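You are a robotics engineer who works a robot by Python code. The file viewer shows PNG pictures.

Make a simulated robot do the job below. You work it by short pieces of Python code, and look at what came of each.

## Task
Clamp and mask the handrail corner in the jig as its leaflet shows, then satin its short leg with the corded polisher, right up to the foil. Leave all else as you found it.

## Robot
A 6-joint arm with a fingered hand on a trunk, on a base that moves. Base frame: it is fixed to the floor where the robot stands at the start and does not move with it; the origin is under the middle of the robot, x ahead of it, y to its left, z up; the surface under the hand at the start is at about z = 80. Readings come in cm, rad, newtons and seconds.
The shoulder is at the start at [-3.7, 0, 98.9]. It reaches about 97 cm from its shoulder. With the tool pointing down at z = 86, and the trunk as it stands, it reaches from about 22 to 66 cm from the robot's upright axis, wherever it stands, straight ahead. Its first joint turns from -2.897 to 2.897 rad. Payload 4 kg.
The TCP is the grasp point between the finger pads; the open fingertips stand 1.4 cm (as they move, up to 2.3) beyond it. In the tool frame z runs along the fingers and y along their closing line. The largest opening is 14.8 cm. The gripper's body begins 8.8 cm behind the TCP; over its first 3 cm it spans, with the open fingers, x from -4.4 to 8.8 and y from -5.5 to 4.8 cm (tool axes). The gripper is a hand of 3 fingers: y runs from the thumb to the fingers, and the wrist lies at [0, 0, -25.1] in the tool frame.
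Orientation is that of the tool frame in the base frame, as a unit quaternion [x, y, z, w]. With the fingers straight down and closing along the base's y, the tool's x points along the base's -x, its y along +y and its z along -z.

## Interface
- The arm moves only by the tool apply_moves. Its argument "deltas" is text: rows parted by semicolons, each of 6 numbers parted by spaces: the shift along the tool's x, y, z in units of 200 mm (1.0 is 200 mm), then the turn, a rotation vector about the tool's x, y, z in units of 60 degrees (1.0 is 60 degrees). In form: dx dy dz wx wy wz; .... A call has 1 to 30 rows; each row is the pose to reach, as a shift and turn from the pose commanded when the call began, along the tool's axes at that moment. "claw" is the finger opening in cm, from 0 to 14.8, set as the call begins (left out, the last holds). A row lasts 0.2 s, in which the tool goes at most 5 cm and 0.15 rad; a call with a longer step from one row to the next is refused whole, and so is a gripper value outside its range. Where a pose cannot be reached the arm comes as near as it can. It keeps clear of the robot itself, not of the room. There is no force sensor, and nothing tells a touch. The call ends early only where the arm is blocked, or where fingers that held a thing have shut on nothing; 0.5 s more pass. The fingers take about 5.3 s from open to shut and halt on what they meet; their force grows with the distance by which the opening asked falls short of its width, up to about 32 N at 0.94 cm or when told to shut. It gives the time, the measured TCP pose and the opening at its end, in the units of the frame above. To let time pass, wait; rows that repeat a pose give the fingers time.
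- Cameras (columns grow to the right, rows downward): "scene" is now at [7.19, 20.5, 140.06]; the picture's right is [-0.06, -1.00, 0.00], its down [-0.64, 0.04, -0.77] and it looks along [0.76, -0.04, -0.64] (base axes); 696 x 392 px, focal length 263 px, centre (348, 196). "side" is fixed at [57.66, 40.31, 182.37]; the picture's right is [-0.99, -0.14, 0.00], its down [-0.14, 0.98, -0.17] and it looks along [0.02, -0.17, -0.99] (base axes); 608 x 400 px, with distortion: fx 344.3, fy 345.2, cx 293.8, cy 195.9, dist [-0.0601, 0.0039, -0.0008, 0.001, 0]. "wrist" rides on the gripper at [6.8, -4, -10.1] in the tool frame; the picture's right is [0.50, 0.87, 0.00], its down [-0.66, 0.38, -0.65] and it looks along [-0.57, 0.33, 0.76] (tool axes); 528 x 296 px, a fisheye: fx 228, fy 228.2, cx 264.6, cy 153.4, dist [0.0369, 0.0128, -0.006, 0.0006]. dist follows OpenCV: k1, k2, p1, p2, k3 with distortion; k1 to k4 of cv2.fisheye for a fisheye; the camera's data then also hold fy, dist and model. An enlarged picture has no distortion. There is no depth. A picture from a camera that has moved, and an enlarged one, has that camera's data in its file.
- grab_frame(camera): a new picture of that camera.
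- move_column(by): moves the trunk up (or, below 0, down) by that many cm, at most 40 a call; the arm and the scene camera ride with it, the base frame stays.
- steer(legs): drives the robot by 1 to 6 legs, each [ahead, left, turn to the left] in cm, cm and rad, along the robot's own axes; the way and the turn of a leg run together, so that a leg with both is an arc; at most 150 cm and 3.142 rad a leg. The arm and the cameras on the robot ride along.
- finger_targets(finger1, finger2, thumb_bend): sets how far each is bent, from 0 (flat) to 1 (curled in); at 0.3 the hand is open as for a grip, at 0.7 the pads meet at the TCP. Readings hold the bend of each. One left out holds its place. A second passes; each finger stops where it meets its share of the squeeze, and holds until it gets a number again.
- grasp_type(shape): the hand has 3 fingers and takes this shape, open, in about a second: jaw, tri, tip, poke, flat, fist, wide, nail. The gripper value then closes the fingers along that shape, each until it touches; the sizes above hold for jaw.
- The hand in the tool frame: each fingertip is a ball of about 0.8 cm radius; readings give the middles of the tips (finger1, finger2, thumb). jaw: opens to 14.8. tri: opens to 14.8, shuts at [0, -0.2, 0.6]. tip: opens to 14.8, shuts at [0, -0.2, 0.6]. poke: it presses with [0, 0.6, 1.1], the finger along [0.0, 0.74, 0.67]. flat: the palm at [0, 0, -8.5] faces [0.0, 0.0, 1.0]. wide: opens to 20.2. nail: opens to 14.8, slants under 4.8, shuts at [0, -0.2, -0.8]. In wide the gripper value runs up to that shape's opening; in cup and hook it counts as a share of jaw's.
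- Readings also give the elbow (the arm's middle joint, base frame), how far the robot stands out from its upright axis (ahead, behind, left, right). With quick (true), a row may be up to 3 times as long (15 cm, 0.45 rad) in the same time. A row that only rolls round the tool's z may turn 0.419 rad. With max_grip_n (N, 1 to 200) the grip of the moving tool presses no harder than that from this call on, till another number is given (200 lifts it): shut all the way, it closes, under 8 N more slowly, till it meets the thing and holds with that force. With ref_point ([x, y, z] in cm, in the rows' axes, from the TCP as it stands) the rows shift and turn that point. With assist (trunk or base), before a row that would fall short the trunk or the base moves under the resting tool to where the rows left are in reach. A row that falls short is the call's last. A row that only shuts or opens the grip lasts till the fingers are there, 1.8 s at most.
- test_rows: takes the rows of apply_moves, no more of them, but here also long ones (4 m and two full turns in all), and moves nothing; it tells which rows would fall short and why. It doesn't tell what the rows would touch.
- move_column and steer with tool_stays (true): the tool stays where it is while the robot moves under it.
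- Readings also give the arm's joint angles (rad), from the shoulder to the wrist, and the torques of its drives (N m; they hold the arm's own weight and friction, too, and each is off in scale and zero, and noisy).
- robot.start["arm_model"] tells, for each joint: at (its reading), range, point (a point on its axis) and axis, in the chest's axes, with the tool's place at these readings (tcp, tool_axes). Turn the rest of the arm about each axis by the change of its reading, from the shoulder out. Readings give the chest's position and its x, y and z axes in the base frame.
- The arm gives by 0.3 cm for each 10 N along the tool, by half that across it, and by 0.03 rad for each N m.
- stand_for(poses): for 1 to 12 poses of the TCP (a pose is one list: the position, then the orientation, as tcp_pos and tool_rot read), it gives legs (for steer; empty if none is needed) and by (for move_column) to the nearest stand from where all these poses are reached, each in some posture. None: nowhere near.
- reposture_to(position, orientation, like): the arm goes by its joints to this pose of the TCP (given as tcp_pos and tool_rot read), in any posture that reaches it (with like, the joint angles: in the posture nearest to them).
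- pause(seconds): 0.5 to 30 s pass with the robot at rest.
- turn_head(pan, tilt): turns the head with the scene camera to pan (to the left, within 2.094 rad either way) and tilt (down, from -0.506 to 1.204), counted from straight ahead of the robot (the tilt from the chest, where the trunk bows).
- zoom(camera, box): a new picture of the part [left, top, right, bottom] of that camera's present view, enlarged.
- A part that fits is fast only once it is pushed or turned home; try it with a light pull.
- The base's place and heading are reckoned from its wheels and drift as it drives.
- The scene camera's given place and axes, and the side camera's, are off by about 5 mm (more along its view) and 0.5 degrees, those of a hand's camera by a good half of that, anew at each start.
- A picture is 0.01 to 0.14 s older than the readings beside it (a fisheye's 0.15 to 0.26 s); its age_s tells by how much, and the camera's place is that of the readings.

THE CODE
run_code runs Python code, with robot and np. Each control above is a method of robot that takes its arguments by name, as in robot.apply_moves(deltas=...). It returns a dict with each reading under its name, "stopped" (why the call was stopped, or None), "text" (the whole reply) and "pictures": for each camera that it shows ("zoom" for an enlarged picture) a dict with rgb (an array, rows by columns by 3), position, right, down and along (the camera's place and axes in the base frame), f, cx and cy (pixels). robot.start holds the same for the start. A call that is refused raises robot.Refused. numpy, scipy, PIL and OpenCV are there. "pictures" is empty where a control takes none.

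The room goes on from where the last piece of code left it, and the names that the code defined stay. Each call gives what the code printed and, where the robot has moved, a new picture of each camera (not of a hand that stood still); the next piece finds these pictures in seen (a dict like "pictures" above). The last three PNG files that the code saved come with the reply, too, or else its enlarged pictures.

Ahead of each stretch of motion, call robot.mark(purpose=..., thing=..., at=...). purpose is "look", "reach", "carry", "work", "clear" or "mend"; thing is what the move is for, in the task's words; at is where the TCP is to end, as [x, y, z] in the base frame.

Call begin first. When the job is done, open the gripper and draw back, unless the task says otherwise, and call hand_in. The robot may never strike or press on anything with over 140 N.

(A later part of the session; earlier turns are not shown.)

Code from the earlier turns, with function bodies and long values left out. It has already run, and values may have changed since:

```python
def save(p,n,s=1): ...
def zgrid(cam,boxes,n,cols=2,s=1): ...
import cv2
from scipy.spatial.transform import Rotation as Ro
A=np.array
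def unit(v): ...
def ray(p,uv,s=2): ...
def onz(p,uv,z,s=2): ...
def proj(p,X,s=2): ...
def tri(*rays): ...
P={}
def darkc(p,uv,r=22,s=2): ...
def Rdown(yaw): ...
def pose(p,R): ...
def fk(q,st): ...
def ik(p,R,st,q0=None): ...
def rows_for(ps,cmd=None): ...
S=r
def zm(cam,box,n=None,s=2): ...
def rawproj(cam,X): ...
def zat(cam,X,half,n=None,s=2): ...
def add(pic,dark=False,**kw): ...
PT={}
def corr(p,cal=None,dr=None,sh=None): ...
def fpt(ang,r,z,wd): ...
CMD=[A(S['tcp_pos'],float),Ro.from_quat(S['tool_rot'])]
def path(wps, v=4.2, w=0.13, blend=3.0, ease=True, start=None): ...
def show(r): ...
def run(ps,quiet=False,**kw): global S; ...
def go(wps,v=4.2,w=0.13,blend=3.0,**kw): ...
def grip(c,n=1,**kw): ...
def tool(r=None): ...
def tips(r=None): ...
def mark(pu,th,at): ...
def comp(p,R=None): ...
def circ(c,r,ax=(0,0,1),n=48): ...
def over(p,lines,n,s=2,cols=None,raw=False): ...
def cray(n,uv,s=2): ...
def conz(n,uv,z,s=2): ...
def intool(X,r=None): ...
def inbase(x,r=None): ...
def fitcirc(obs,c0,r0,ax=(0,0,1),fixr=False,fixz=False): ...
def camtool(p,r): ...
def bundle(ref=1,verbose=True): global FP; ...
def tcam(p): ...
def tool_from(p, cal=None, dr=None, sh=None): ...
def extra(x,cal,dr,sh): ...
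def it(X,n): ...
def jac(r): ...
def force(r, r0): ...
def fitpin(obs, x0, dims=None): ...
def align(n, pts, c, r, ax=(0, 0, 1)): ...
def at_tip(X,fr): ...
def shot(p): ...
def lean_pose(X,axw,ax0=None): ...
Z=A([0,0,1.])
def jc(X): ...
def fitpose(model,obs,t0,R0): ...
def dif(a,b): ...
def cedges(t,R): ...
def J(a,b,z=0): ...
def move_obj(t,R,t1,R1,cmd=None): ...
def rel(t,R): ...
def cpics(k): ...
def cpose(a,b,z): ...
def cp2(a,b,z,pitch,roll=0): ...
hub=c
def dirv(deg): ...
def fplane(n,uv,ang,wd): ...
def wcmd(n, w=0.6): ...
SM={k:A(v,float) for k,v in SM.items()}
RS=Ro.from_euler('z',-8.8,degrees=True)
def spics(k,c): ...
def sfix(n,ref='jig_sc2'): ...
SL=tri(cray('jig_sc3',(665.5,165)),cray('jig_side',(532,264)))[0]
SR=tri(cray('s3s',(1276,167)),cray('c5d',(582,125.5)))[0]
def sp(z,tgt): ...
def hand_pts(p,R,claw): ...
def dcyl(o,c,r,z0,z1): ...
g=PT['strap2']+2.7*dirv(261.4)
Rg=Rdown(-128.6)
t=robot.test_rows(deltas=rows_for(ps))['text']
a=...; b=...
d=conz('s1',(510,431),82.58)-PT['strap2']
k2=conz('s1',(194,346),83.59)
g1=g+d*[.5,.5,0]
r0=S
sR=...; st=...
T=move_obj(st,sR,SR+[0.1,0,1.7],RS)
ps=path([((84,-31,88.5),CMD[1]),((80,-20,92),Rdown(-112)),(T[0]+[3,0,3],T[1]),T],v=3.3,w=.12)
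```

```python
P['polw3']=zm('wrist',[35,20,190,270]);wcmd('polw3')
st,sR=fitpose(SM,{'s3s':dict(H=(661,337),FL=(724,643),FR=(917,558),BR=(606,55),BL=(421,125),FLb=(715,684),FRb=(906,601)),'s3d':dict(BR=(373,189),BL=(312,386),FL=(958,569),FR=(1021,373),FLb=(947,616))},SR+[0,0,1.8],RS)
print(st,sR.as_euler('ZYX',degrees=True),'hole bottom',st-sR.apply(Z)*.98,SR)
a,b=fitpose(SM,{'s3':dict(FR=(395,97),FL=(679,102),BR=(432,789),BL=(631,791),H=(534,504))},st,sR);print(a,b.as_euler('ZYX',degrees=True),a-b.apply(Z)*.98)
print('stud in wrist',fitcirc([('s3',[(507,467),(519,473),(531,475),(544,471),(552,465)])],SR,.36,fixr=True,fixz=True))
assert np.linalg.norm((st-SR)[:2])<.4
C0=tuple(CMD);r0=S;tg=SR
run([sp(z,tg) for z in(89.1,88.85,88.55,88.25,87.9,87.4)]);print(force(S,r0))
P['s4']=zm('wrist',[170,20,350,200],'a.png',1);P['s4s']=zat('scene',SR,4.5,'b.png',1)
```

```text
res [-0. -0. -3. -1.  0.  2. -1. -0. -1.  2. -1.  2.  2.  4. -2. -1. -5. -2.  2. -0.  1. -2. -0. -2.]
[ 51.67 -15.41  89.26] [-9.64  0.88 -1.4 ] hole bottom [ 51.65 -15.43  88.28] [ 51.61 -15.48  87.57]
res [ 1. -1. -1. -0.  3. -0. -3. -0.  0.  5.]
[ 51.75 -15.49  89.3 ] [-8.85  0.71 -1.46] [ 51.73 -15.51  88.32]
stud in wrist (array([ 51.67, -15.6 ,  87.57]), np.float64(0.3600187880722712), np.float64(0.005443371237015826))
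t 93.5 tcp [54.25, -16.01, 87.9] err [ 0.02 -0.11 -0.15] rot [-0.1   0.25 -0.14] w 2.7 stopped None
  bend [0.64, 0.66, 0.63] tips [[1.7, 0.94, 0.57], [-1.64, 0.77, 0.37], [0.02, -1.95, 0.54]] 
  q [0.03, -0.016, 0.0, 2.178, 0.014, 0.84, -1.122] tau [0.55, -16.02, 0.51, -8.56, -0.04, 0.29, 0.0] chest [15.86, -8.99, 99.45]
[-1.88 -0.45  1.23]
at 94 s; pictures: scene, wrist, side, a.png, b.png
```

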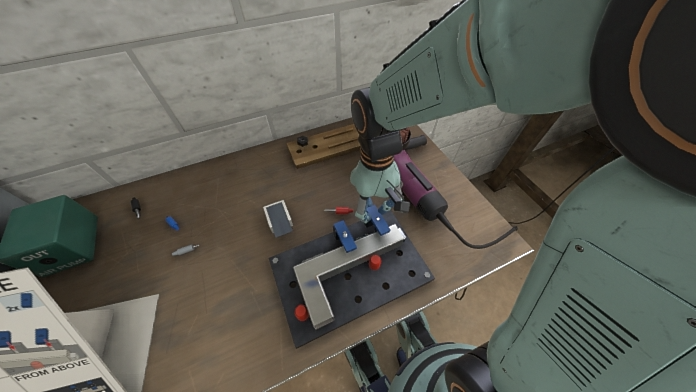

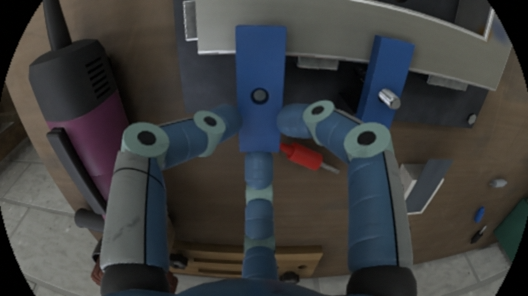

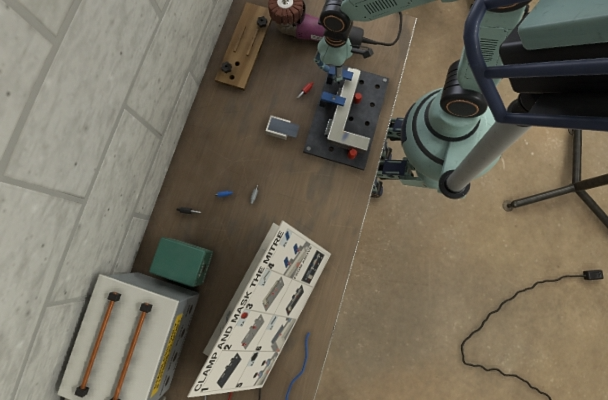

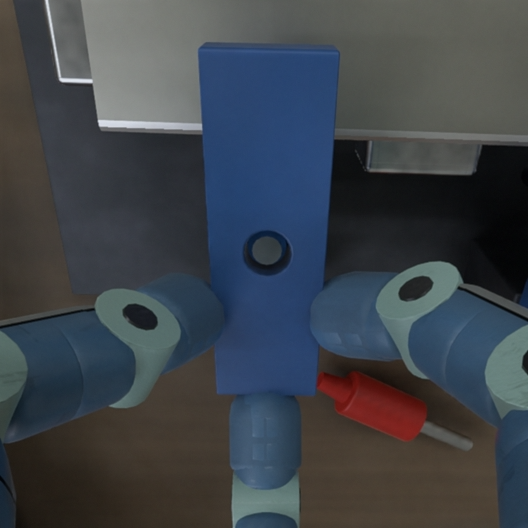

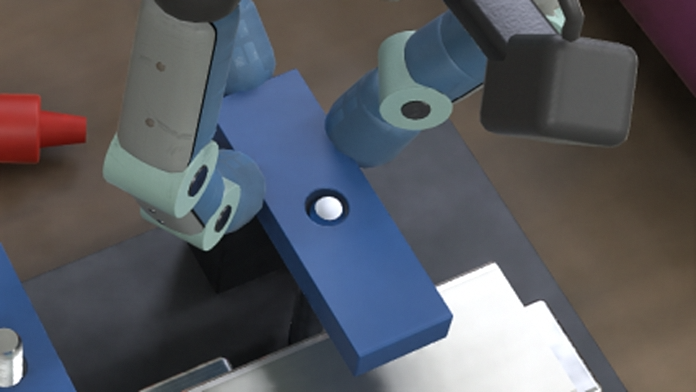

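```python
run([sp(z,tg) for z in(87.0,86.5,86.15,85.97)]);print(force(S,r0))
mark('clear','second blue strap',CMD[0]+[0,0,6])
grip(4.3)
P['polw4']=zm('wrist',[20,20,150,280]);wcmd('polw4')
g=PT['knob1'].copy();g[2]=83.45;Rg=Rdown(29)
mark('reach','star knob',g)
go([(CMD[0]+[.2,0,6.5],CMD[1]),(g+[-4,0,8],Rg),(g+[0,0,3.5],Rg)])
P['k1']=zm('wrist',[170,20,350,200],'a.png');wcmd('k1')
P['k1d']=zm('side',[300,55,390,170],'b.png')
```

```text
t 94.5 tcp [54.09, -15.73, 86.57] err [-0.14  0.17 -0.05] rot [-0.1   0.25 -0.14] w 2.71 stopped None
  bend [0.64, 0.66, 0.63] tips [[1.7, 0.94, 0.57], [-1.49, 0.76, 0.45], [0.02, -1.95, 0.54]] 
  q [0.028, 0.009, 0.0, 2.196, 0.014, 0.798, -1.121] tau [0.29, -17.08, 0.79, -8.36, -0.05, 0.37, 0.0] chest [15.85, -8.98, 99.45]
[-3.24  0.34  4.33]
t 95.6 tcp [54.08, -15.73, 86.57] err [-0.15  0.17 -0.05] rot [ 0.05  0.32 -0.14] w 4.32 stopped None
  bend [0.59, 0.59, 0.58] tips [[2.39, 1.45, 0.59], [-2.51, 1.4, 0.41], [0.0, -2.98, 0.56]] 
  q [0.028, 0.009, 0.0, 2.196, 0.014, 0.799, -1.121] tau [0.88, -15.73, 1.03, -7.63, -0.04, 0.25, -0.07] chest [15.85, -8.99, 99.45]
t 99.0 tcp [87.52, -15.06, 86.79] err [-0.1  -0.07 -0.16] rot [ 0.03 -0.11 -0.4 ] w 4.32 stopped None
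  bend [0.59, 0.58, 0.58] tips [[2.39, 1.45, 0.59], [-2.52, 1.5, 0.58], [0.0, -2.98, 0.56]] 
  q [-0.079, 0.843, 0.0, 0.707, -0.016, 1.389, -2.147] tau [0.29, -36.6, 0.87, -10.08, -0.09, 0.08, -0.02] chest [15.84, -8.98, 99.45]
at 99 s; pictures: scene, wrist, side, a.png, b.png
```

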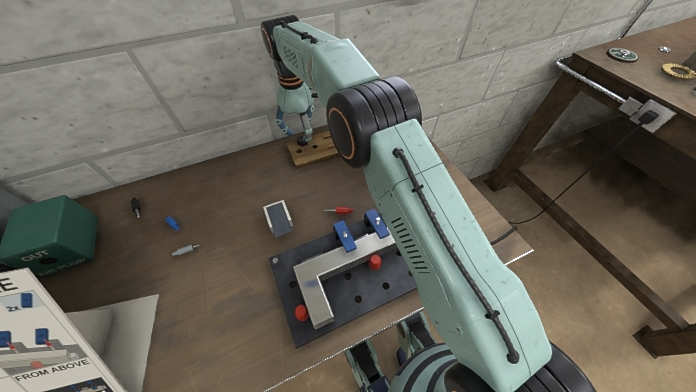

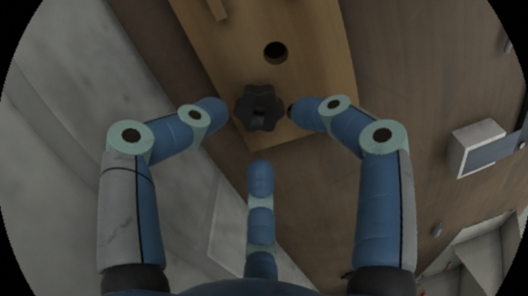

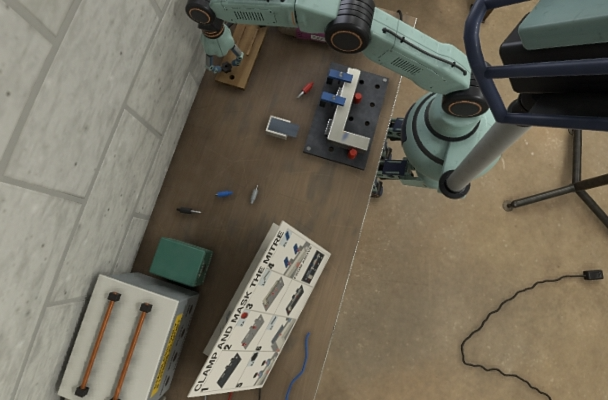

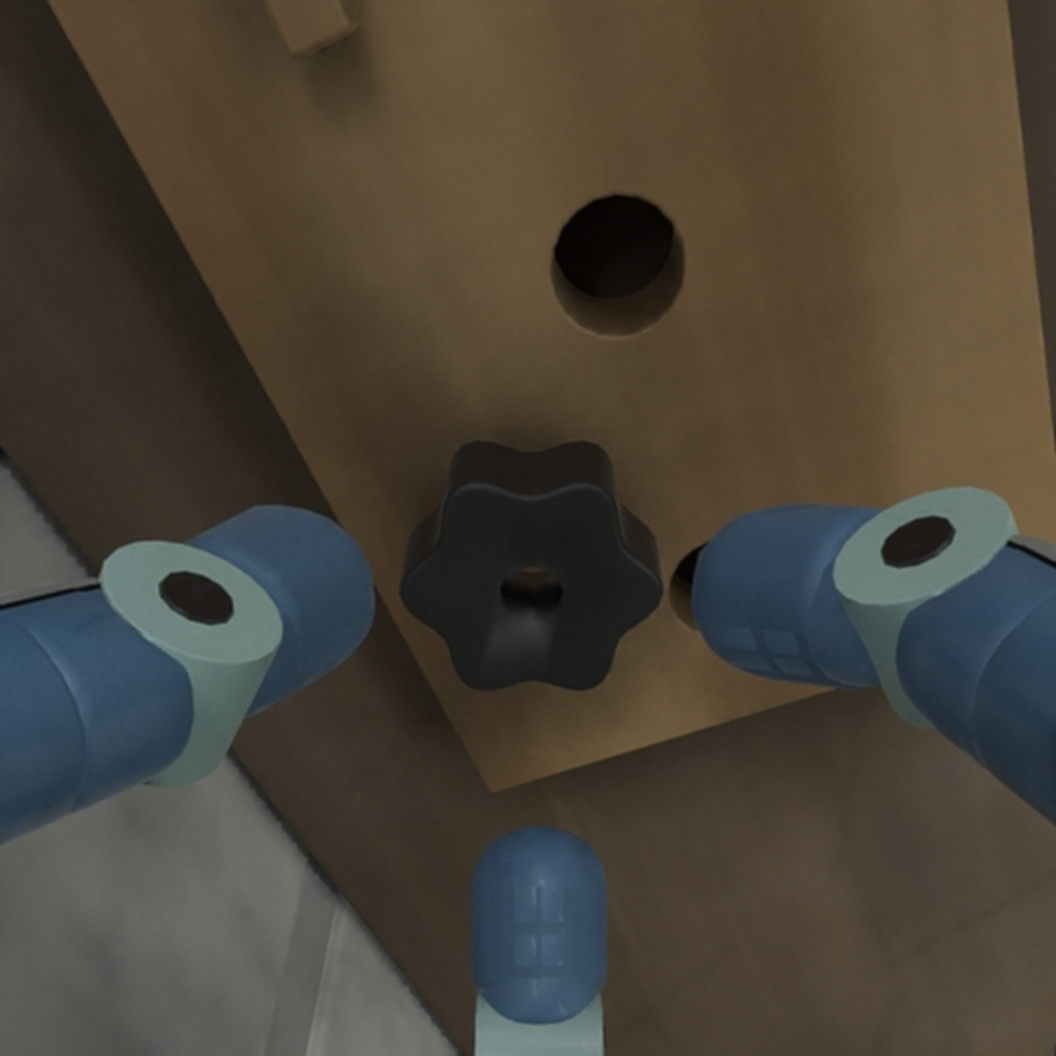

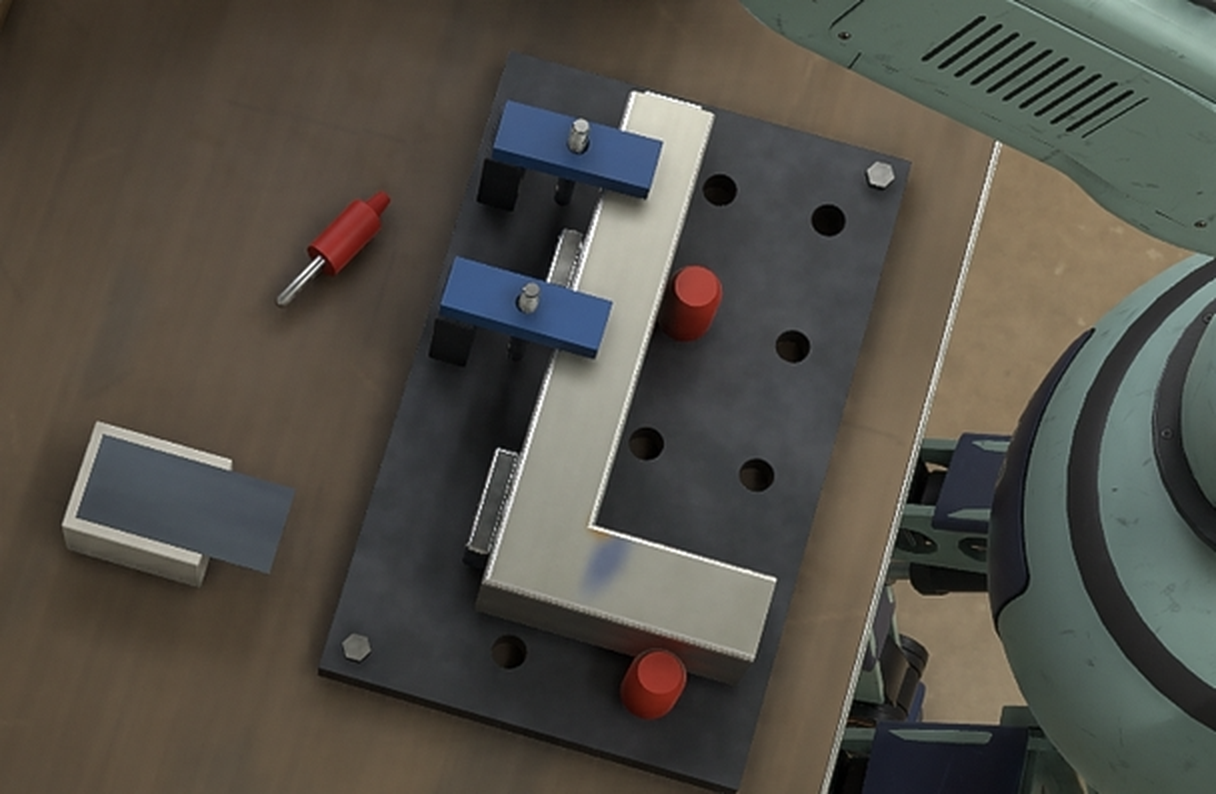

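```python
k=conz('k1',(531,592),83.59);print(k,PT['knob1'])
g1=(k+PT['knob1'])/2;g1[2]=83.5
go([(g1,CMD[1])],v=1.5)
grip(0,max_grip_n=20)
mark('carry','star knob',SL+[0,0,1])
go([(g1+[-.3,0,5],CMD[1]),(g1+[-6,1,9],Rdown(40)),(SL+[3,0,6],Rdown(85)),(SL+[0,0,3.0],Rdown(85))],v=3.6)
def kpics(k,c):
    P[k]=zm('wrist',[205,65,315,175],'a.png');wcmd(k);P[k+'s']=zat('scene',c,3.5,'b.png');sfix(k+'s');P[k+'d']=zat('side',c,3.5,'c.png')
kpics('k2',SL+[0,0,1])
```

```text
[ 87.66 -15.07  83.59] [ 87.62 -14.99  83.59]
t 100.5 tcp [87.61, -14.96, 83.41] err [-0.03  0.07 -0.09] rot [0.   0.   0.18] w 4.32 stopped None
  bend [0.59, 0.58, 0.58] tips [[2.39, 1.45, 0.59], [-2.52, 1.5, 0.58], [0.0, -2.98, 0.56]] 
  q [-0.079, 0.873, 0.0, 0.75, -0.016, 1.318, -2.154] tau [0.55, -36.46, 0.67, -10.9, 0.05, 0.25, -0.07] chest [15.84, -8.98, 99.45]
t 101.9 tcp [87.62, -14.97, 83.41] err [-0.02  0.06 -0.09] rot [0.   0.   0.29] w 2.74 stopped None
  bend [0.63, 0.64, 0.63] tips [[1.78, 0.99, 0.54], [-1.64, 1.03, 0.51], [-0.01, -1.92, 0.52]] 
  q [-0.079, 0.873, 0.0, 0.75, -0.016, 1.318, -2.155] tau [0.19, -36.65, 0.69, -10.65, -0.06, 0.23, -0.05] chest [15.85, -8.99, 99.45]
t 105.2 tcp [52.72, -7.56, 90.34] err [-0.17  0.05 -0.18] rot [ 0.    0.   -0.11] w 2.74 stopped None
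  bend [0.63, 0.64, 0.63] tips [[1.78, 0.99, 0.54], [-1.64, 1.03, 0.51], [-0.01, -1.92, 0.52]] 
  q [-0.236, -0.136, 0.0, 2.255, -0.063, 0.829, -2.937] tau [0.37, -11.61, 0.86, -9.15, 0.06, 0.26, -0.04] chest [15.85, -8.98, 99.45]
at 105 s; pictures: scene, wrist, side, a.png, b.png, c.png
```

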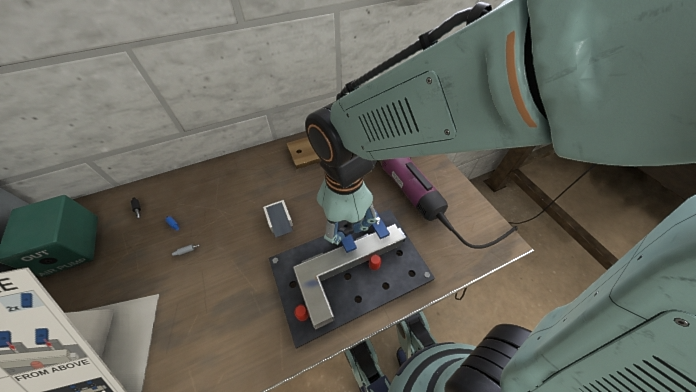

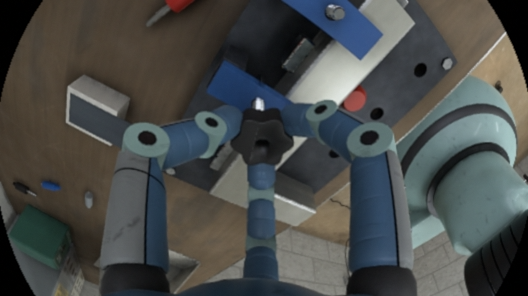

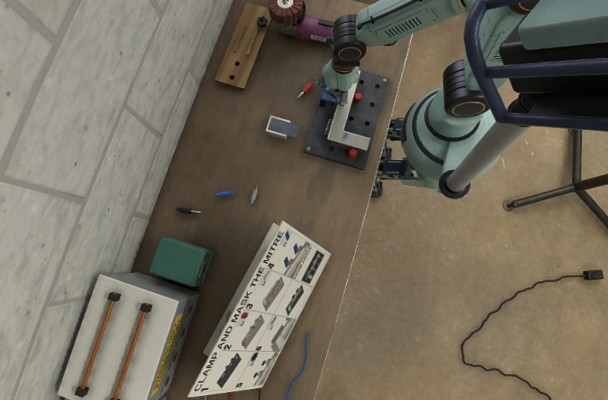

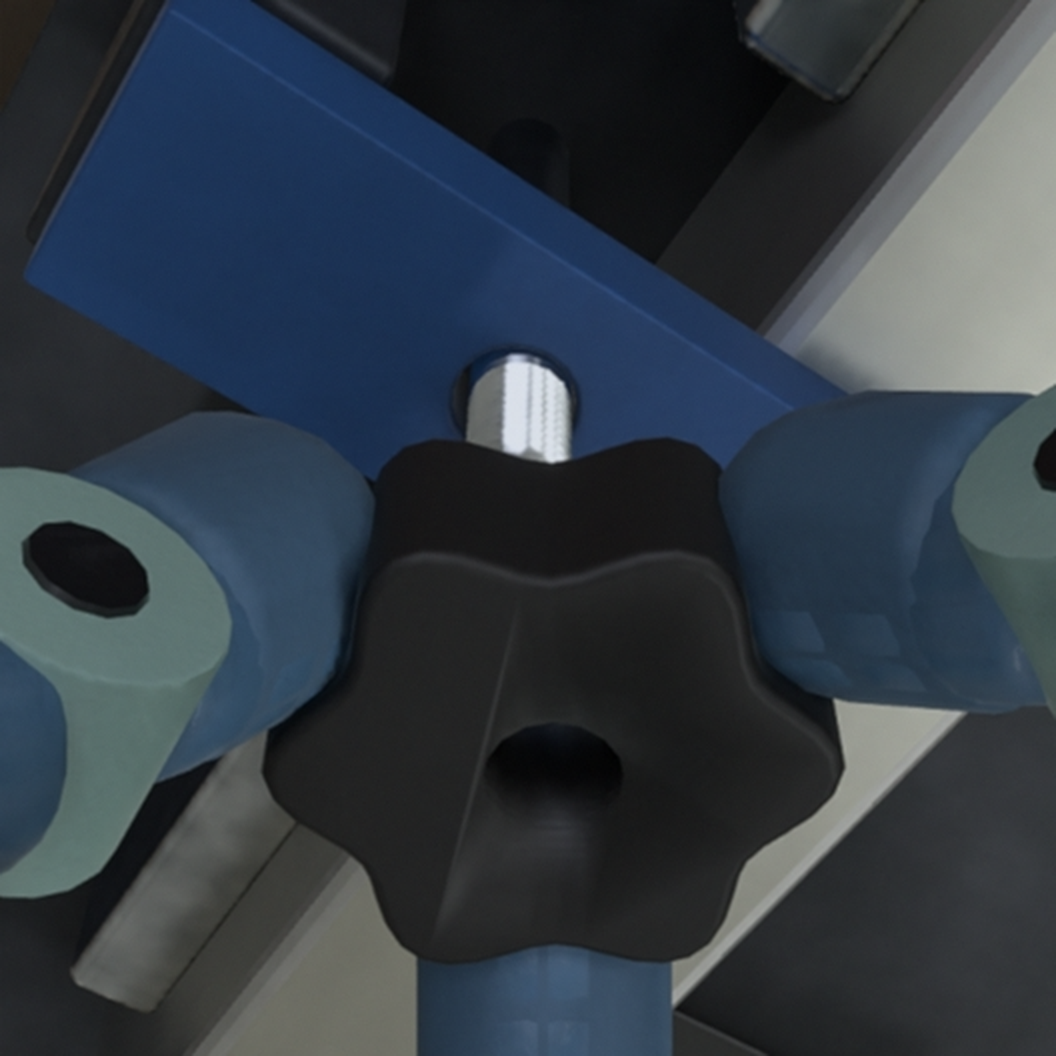

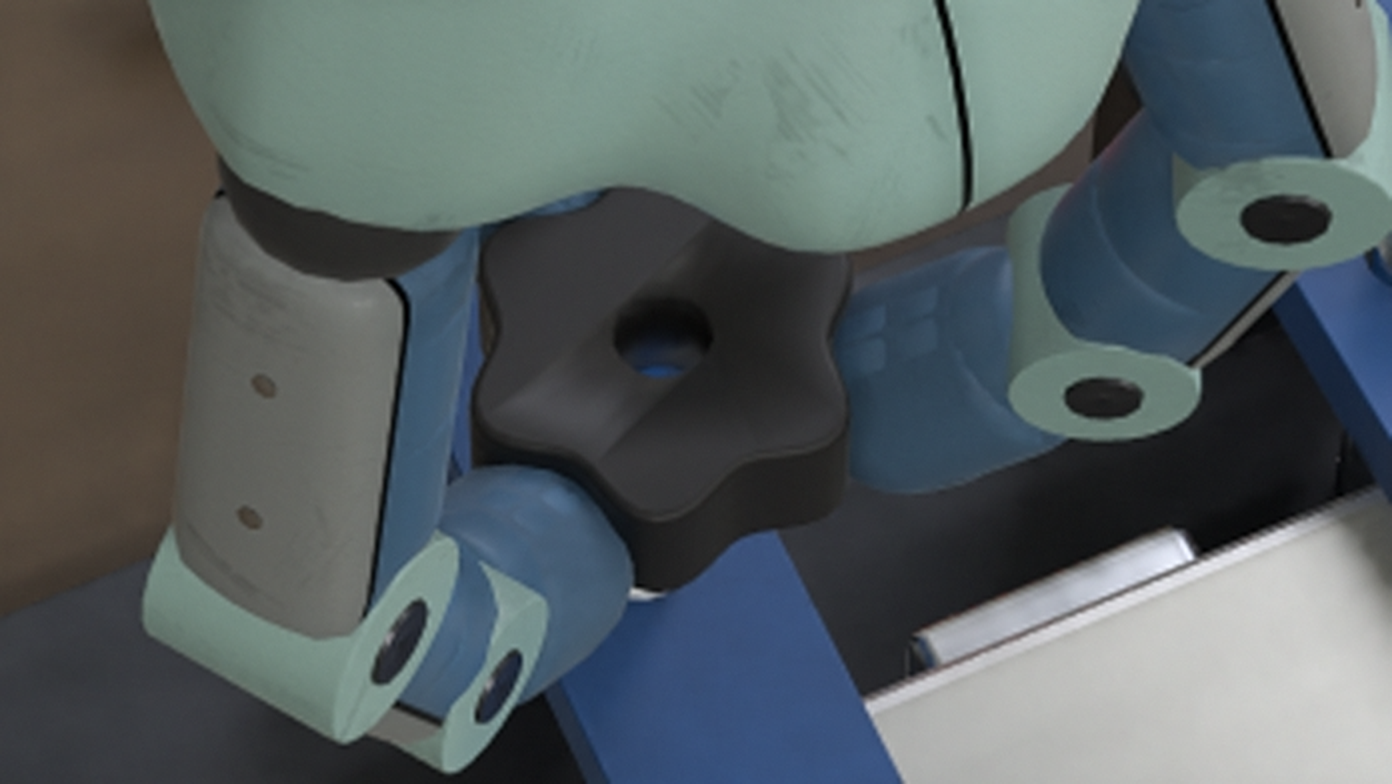

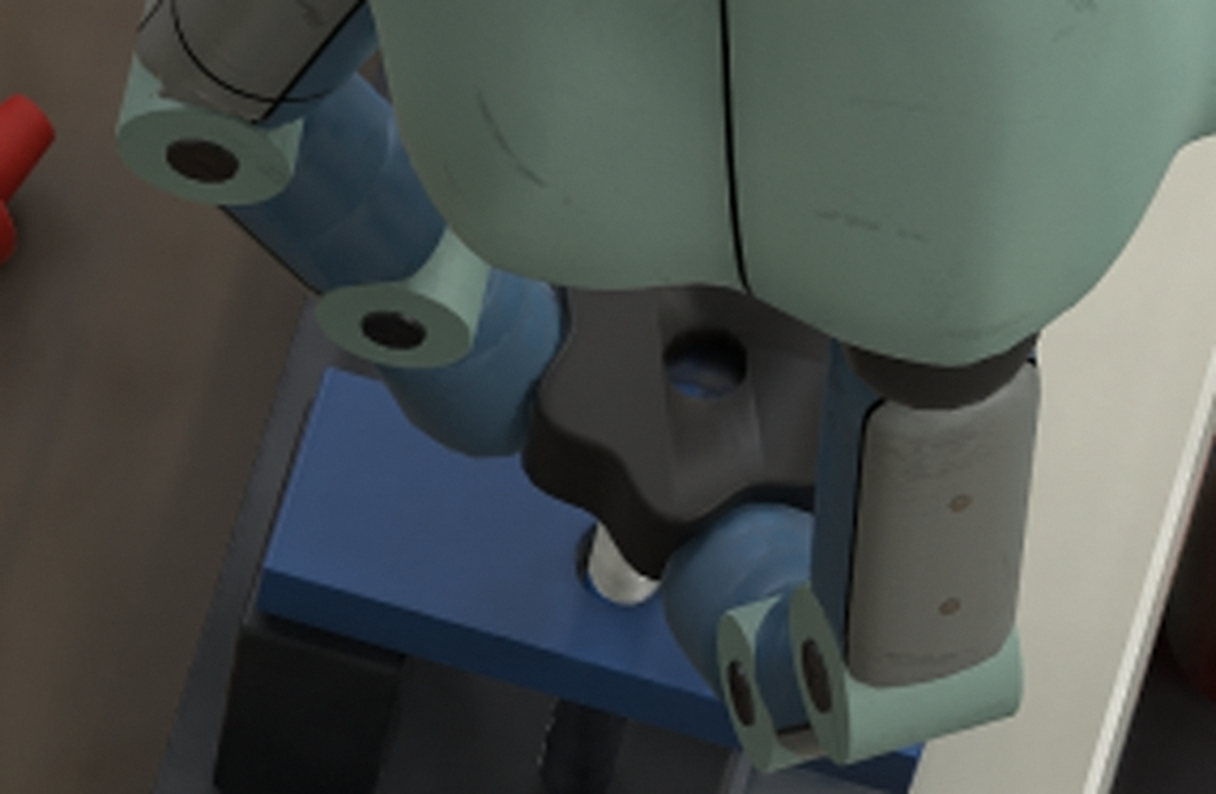

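```python
KM={'H':np.zeros(3)};KM.update({'V%d'%i:1.43*dirv(-60*i)-[0,0,.03] for i in range(6)})
ow=dict(H=(553,770),V0=(550,583),V1=(757,678),V2=(746,862),V3=(556,945),V4=(362,865),V5=(346,678))
K,e=tri(cray('k2s',(663,337)),cray('k2d',(705,362)));print(K,e,SL)
a,b=fitpose(KM,{'k2':ow},K,Ro.from_euler('z',295,degrees=True));print(a,b.apply(Z),b.as_euler('ZYX',degrees=True),it(a,'k2'))
a2,b2=fitpose(KM,{'k2s':dict(H=(663,337),V1=(829,345),V2=(748,458),V3=(574,452),V4=(497,338)),'k2d':dict(H=(705,362),V5=(563,337),V4=(617,453),V3=(765,484))},K,b);print(a2,b2.apply(Z))
print('stud in wrist at strap',conz('k2',(520,399),86.05),'foot',conz('k2',(529,153),81.04),'knob by wrist at z',conz('k2',(553,770),K[2]))
print(tips().mean(0),CMD[0])
```

```text
[52.59 -7.68 90.58] [0.0, 0.0] [52.89 -7.61 87.52]
res [-0.  7. -0. -6.  0.  0. -0. -0. -1. -0.  1. -2.  0.  2.]
[52.71 -7.58 90.55] [ 0.01 -0.02  1.  ] [-64.62   1.39  -0.15] [-0.    0.12 -0.06]
res [-0. -1.  1. -1. -1.  3.  3.  3. -3. -6.  2. -2.  4.  5. -1.  3. -8. -7.]
[52.57 -7.67 90.64] [ 0.07 -0.13  0.99]
stud in wrist at strap [53.05 -7.64 86.05] foot [53.03 -7.6  81.04] knob by wrist at z [52.75 -7.65 90.58]
[52.68 -7.6  89.82] [52.89 -7.61 90.52]
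at 105 s; pictures: none, as the robot has not moved
```

```python
kc=CMD[0]+[.29,.04,0];kz=CMD[0][2]-K[2]   # commanded z minus knob top
r0=S
run([(A([kc[0],kc[1],z+kz]),CMD[1]) for z in(90.2,89.9,89.7)]);print(force(S,r0))
kpics('k3',SL+[0,0,1])
```

```text
t 106.1 tcp [53.0, -7.65, 89.45] err [-0.18 -0.08 -0.2 ] rot [ 0.    0.   -0.11] w 2.76 stopped None
  bend [0.63, 0.64, 0.63] tips [[1.83, 1.08, 0.5], [-1.64, 1.03, 0.51], [-0.01, -1.92, 0.52]] 
  q [-0.236, -0.112, 0.0, 2.255, -0.065, 0.806, -2.934] tau [0.73, -13.75, 0.88, -8.44, 0.01, 0.13, -0.08] chest [15.85, -8.99, 99.45]
[-3.39 -1.17  5.61]
at 106 s; pictures: scene, wrist, side, a.png, b.png, c.png
```

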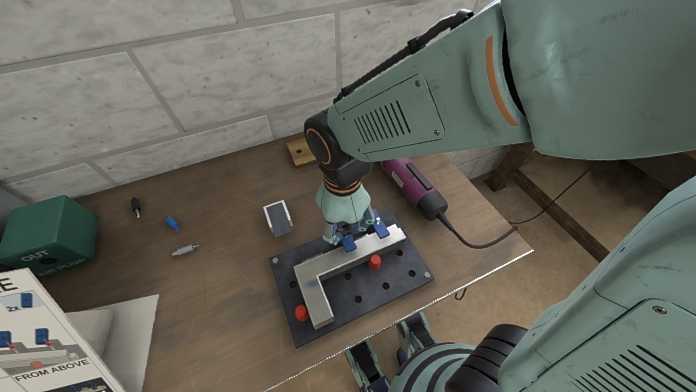

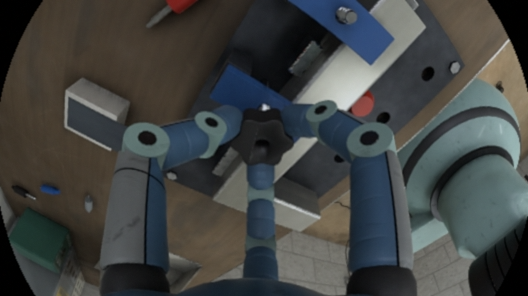

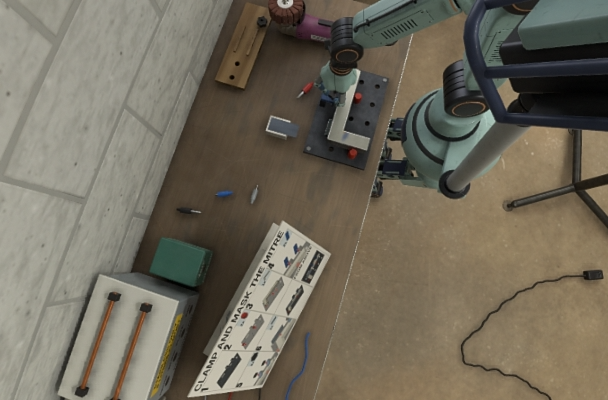

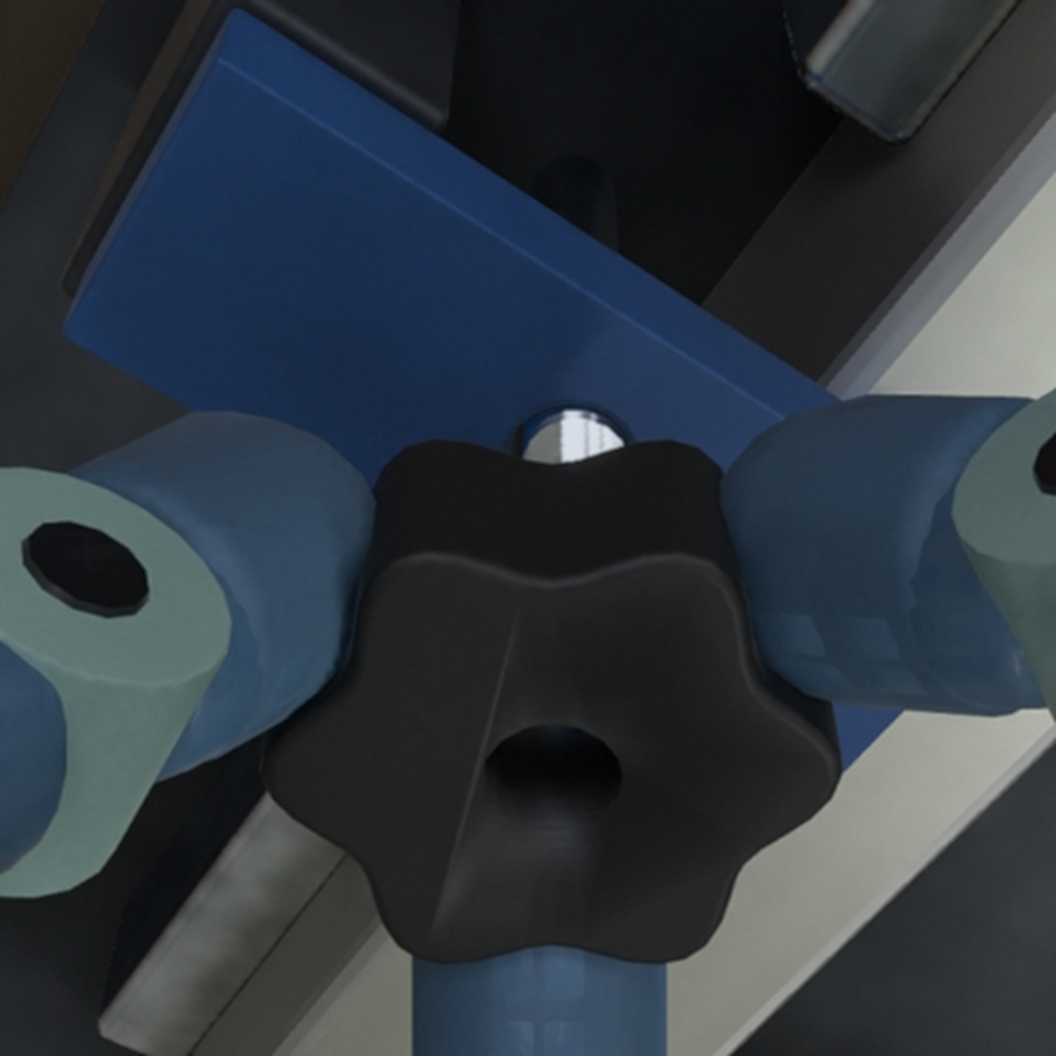

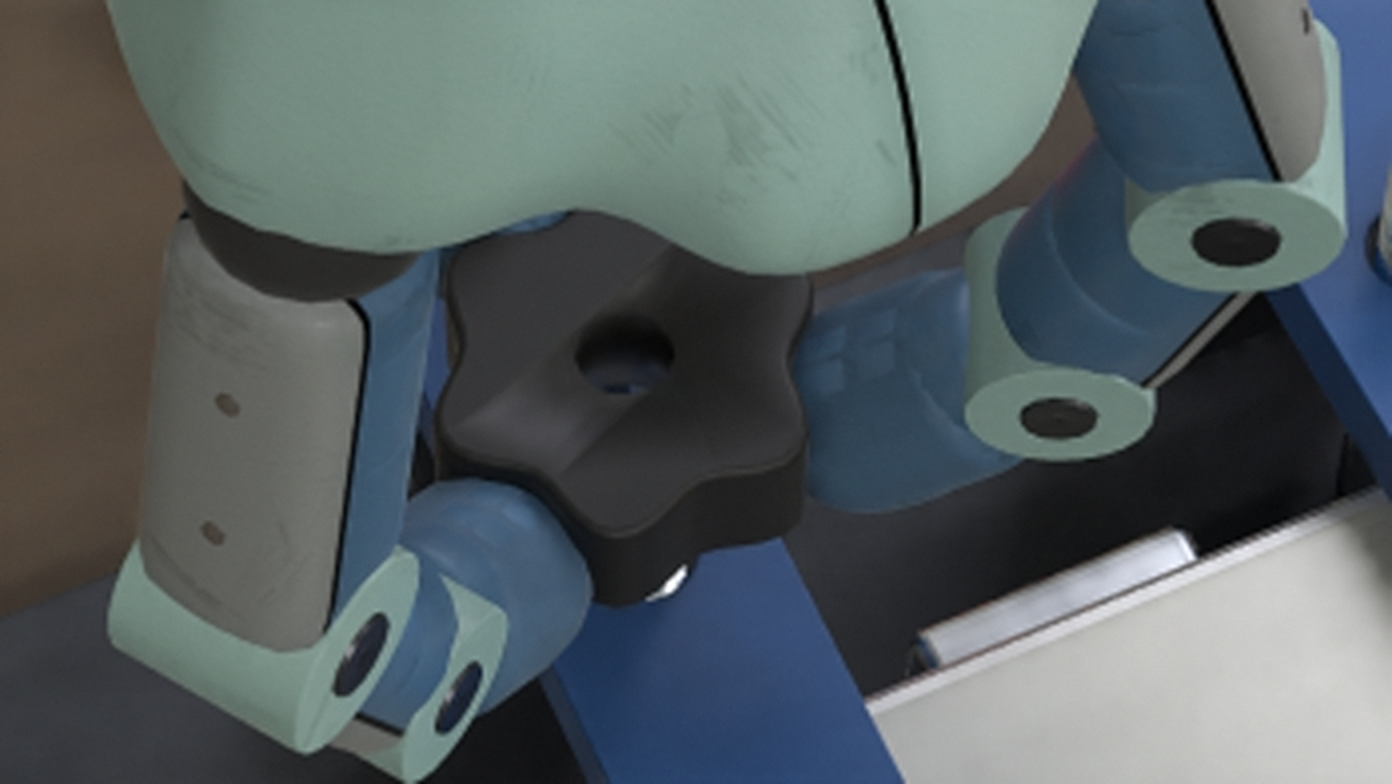

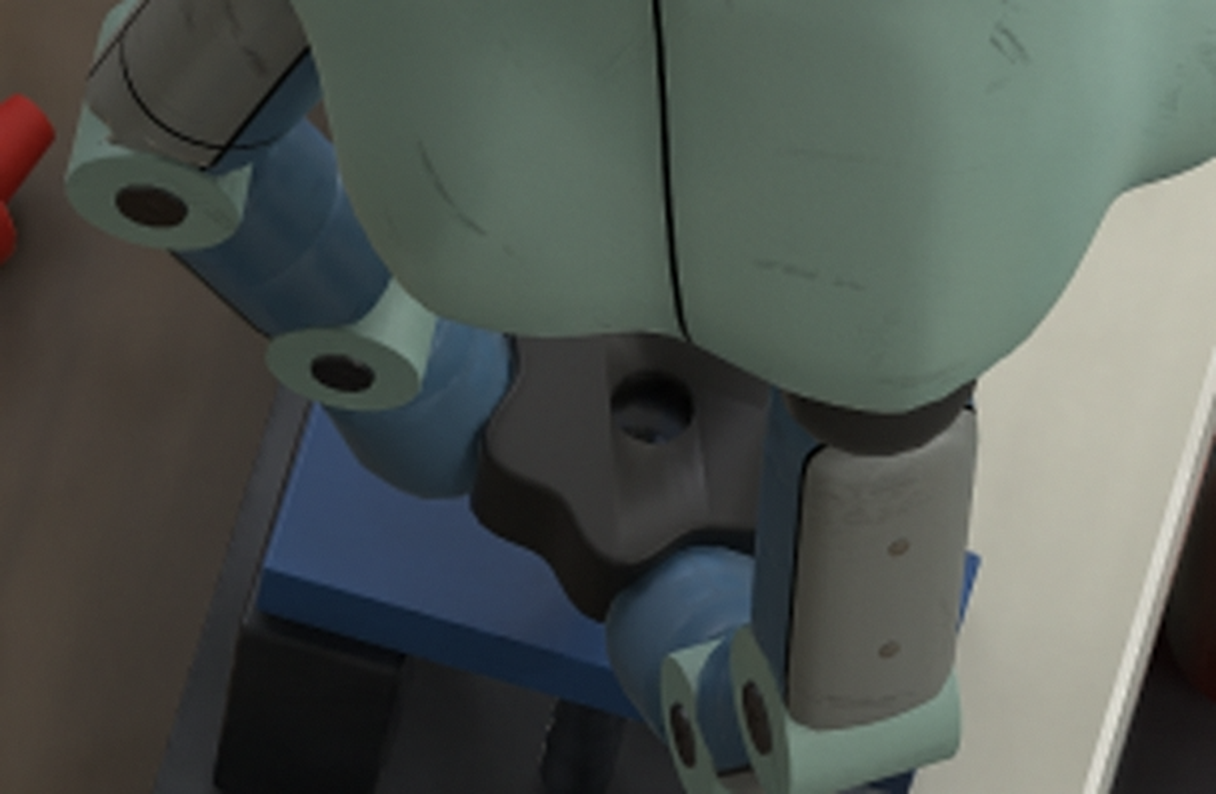

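```python
K,e=tri(cray('k3s',(625,355)),cray('k3d',(651,407)));print(K,e,SL)
print('stud in wrist',conz('k3',(572,451),86.05),'knob',conz('k3',(553,772),K[2]))
kc=CMD[0]+(SL-K)*[.8,.8,0];kz=CMD[0][2]-K[2];r0=S
def kp(z,psi): return (A([kc[0],kc[1],z+kz]),Rdown(psi))
run([kp(z,85) for z in(89.55,89.35,89.15,89.0)]);print(force(S,r0))
def kp3(k,c):
    P[k]=zm('wrist',[205,65,315,175]);wcmd(k);P[k+'s']=zat('scene',c,3.5);sfix(k+'s');P[k+'d']=zat('side',c,3.5)
    save(P[k],'a.png',1);save(P[k+'s'],'b.png',2);save(P[k+'d'],'c.png',2)
kp3('k4',SL+[0,0,1])
```

```text
[53.02 -7.57 89.71] [0.0, 0.0] [52.89 -7.61 87.52]
stud in wrist [53.02 -7.83 86.05] knob [53.07 -7.63 89.71]
t 107.3 tcp [53.0, -7.66, 88.89] err [-0.08 -0.05 -0.04] rot [ 0.    0.   -0.11] w 2.76 stopped None
  bend [0.63, 0.64, 0.63] tips [[1.83, 1.08, 0.5], [-1.64, 1.03, 0.51], [-0.01, -1.92, 0.52]] 
  q [-0.232, -0.101, 0.0, 2.265, -0.065, 0.784, -2.936] tau [0.38, -13.43, 0.83, -8.45, -0.1, -0.05, -0.02] chest [15.84, -8.98, 99.45]
[ 0.64  0.74 -1.1 ]
at 107 s; pictures: scene, wrist, side, a.png, b.png, c.png
```

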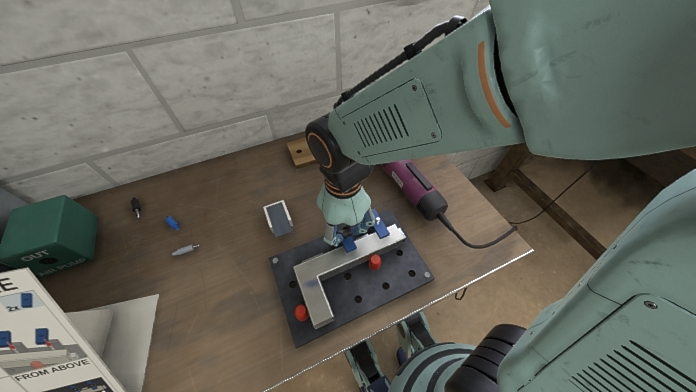

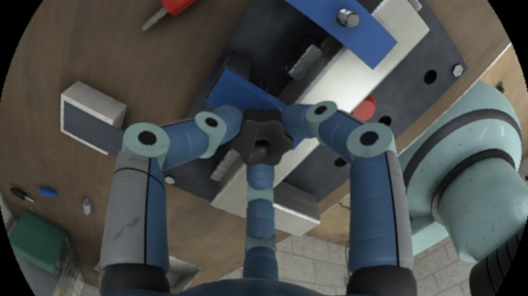

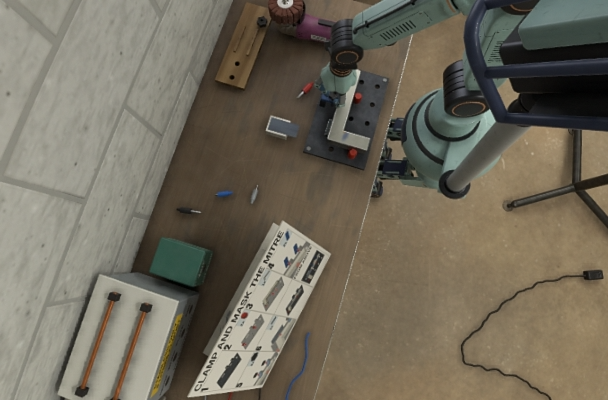

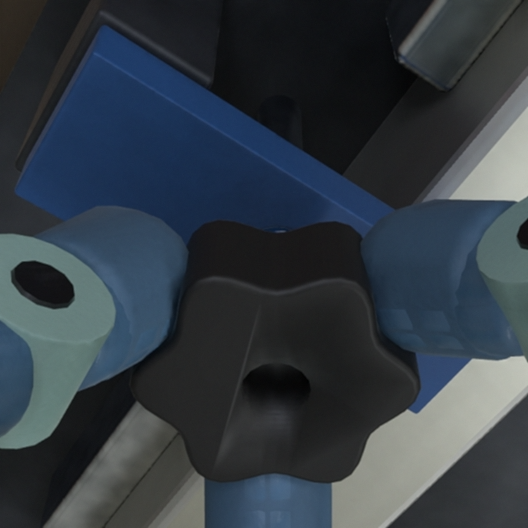

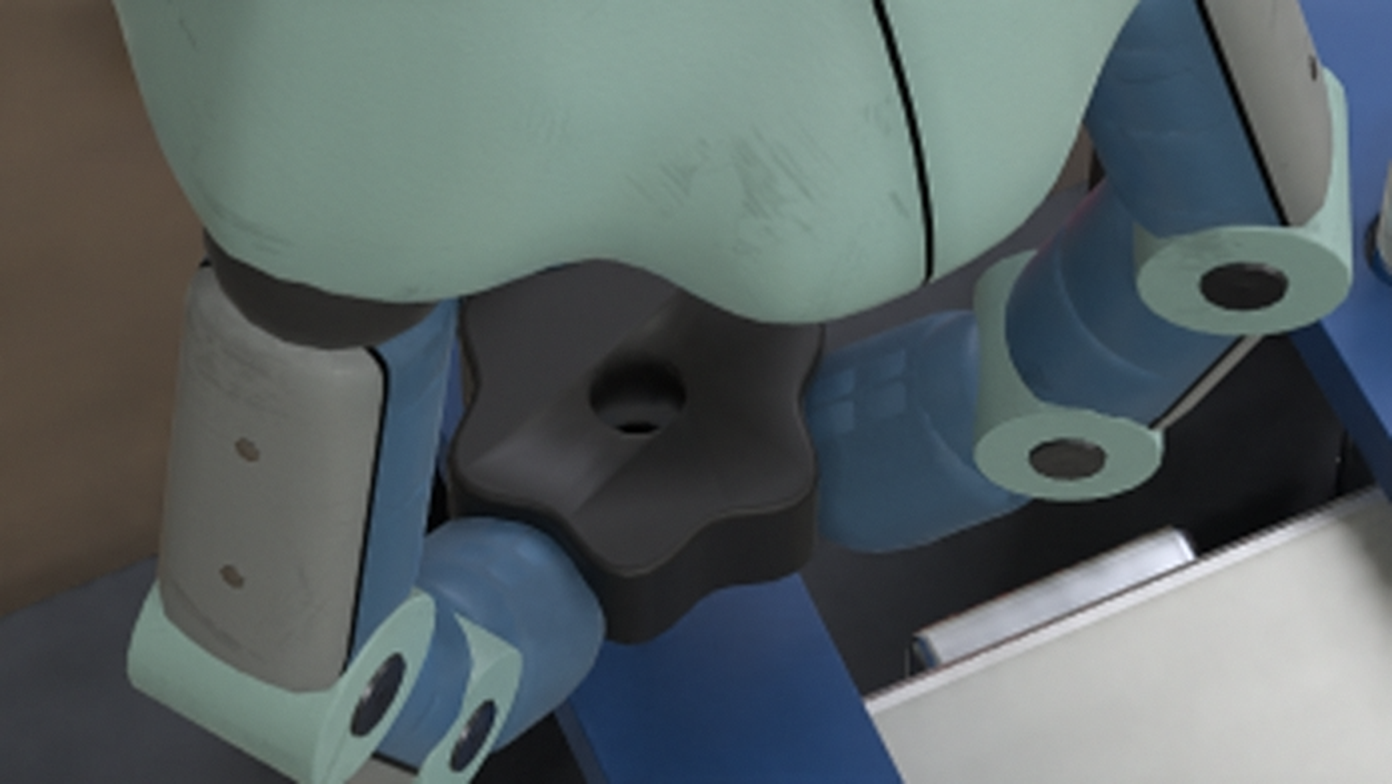

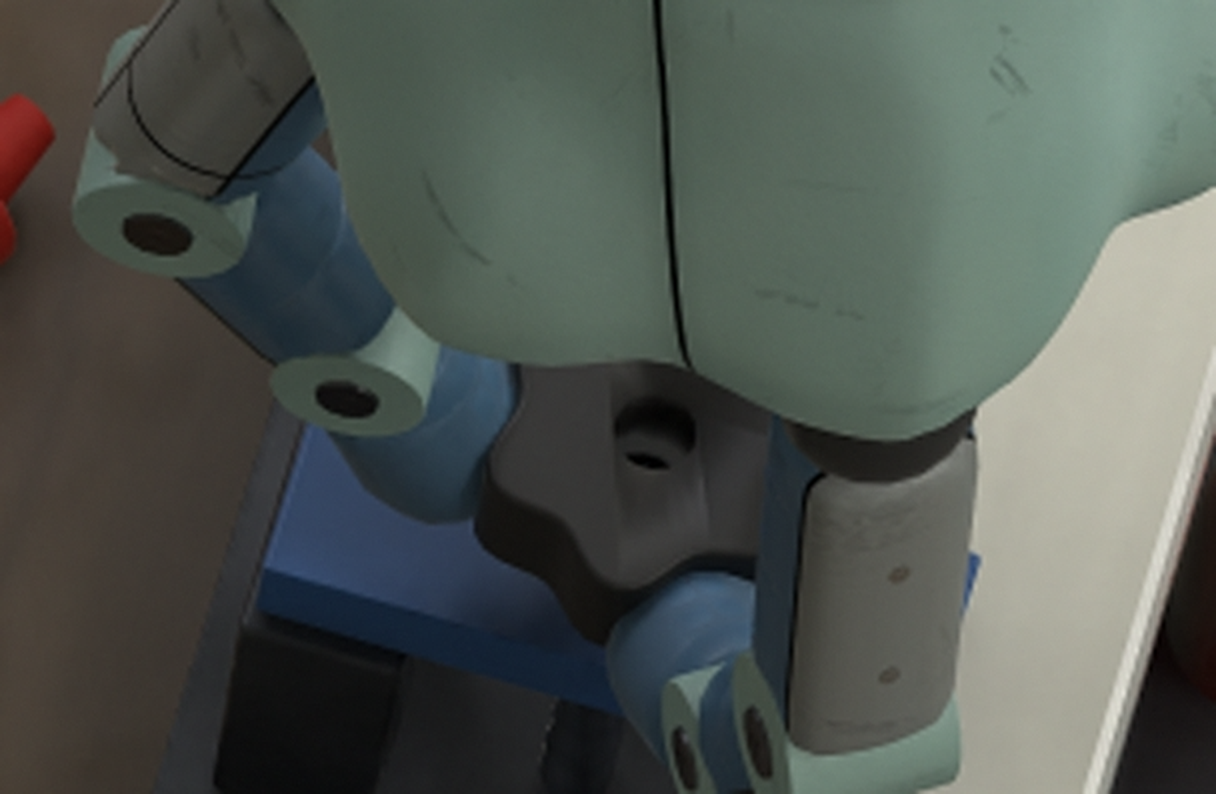

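```python
K,e=tri(cray('k4s',(637,397)),cray('k4d',(654,435)));print(K,e)
def track(p,q,uv,r=28,sr=60,s=2):
    a=cv2.cvtColor(p['rgb'],cv2.COLOR_RGB2GRAY);b=cv2.cvtColor(q['rgb'],cv2.COLOR_RGB2GRAY);u,v=int(uv[0]/s),int(uv[1]/s)
    t=a[v-r:v+r,u-r:u+r];y0,x0=max(v-r-sr,0),max(u-r-sr,0);m=cv2.matchTemplate(b[y0:v+r+sr,x0:u+r+sr],t,cv2.TM_CCOEFF_NORMED)
    m=cv2.resize(m,None,fx=4,fy=4,interpolation=cv2.INTER_CUBIC);_,sc,_,l=cv2.minMaxLoc(m)
    return A(uv)+s*(A(l)/4-.375+[x0-(u-r),y0-(v-r)]),round(sc,2)
run([kp(z,85) for z in(88.8,88.6,88.45)]);print(force(S,r0))
kp3('k5',SL+[0,0,1])
def ktop(k):
    a,s1=track(P['k4s'],P[k+'s'],(637,397),r=50);b,s2=track(P['k4d'],P[k+'d'],(654,435),r=45);print(a,s1,b,s2);return tri(cray(k+'s',a),cray(k+'d',b))
print(ktop('k5'))
```

```text
[52.92 -7.61 89.05] [0.01, 0.01]
t 108.4 tcp [52.94, -7.55, 88.27] err [-0.14  0.06 -0.11] rot [ 0.08  0.08 -0.11] w 2.75 stopped None
  bend [0.63, 0.64, 0.63] tips [[1.9, 1.08, 0.49], [-1.64, 1.03, 0.51], [0.04, -1.98, 0.5]] 
  q [-0.236, -0.093, 0.0, 2.272, -0.066, 0.77, -2.93] tau [-0.48, -12.95, 0.76, -9.53, 0.24, -0.37, 0.0] chest [15.84, -9.0, 99.45]
[ 3.15  3.24 -2.67]
[633.75 438.25] 0.93 [653.25 464.25] 0.97
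(array([52.86, -7.52, 88.54]), [0.02, 0.02])
at 108 s; pictures: scene, wrist, side, a.png, b.png, c.png
```

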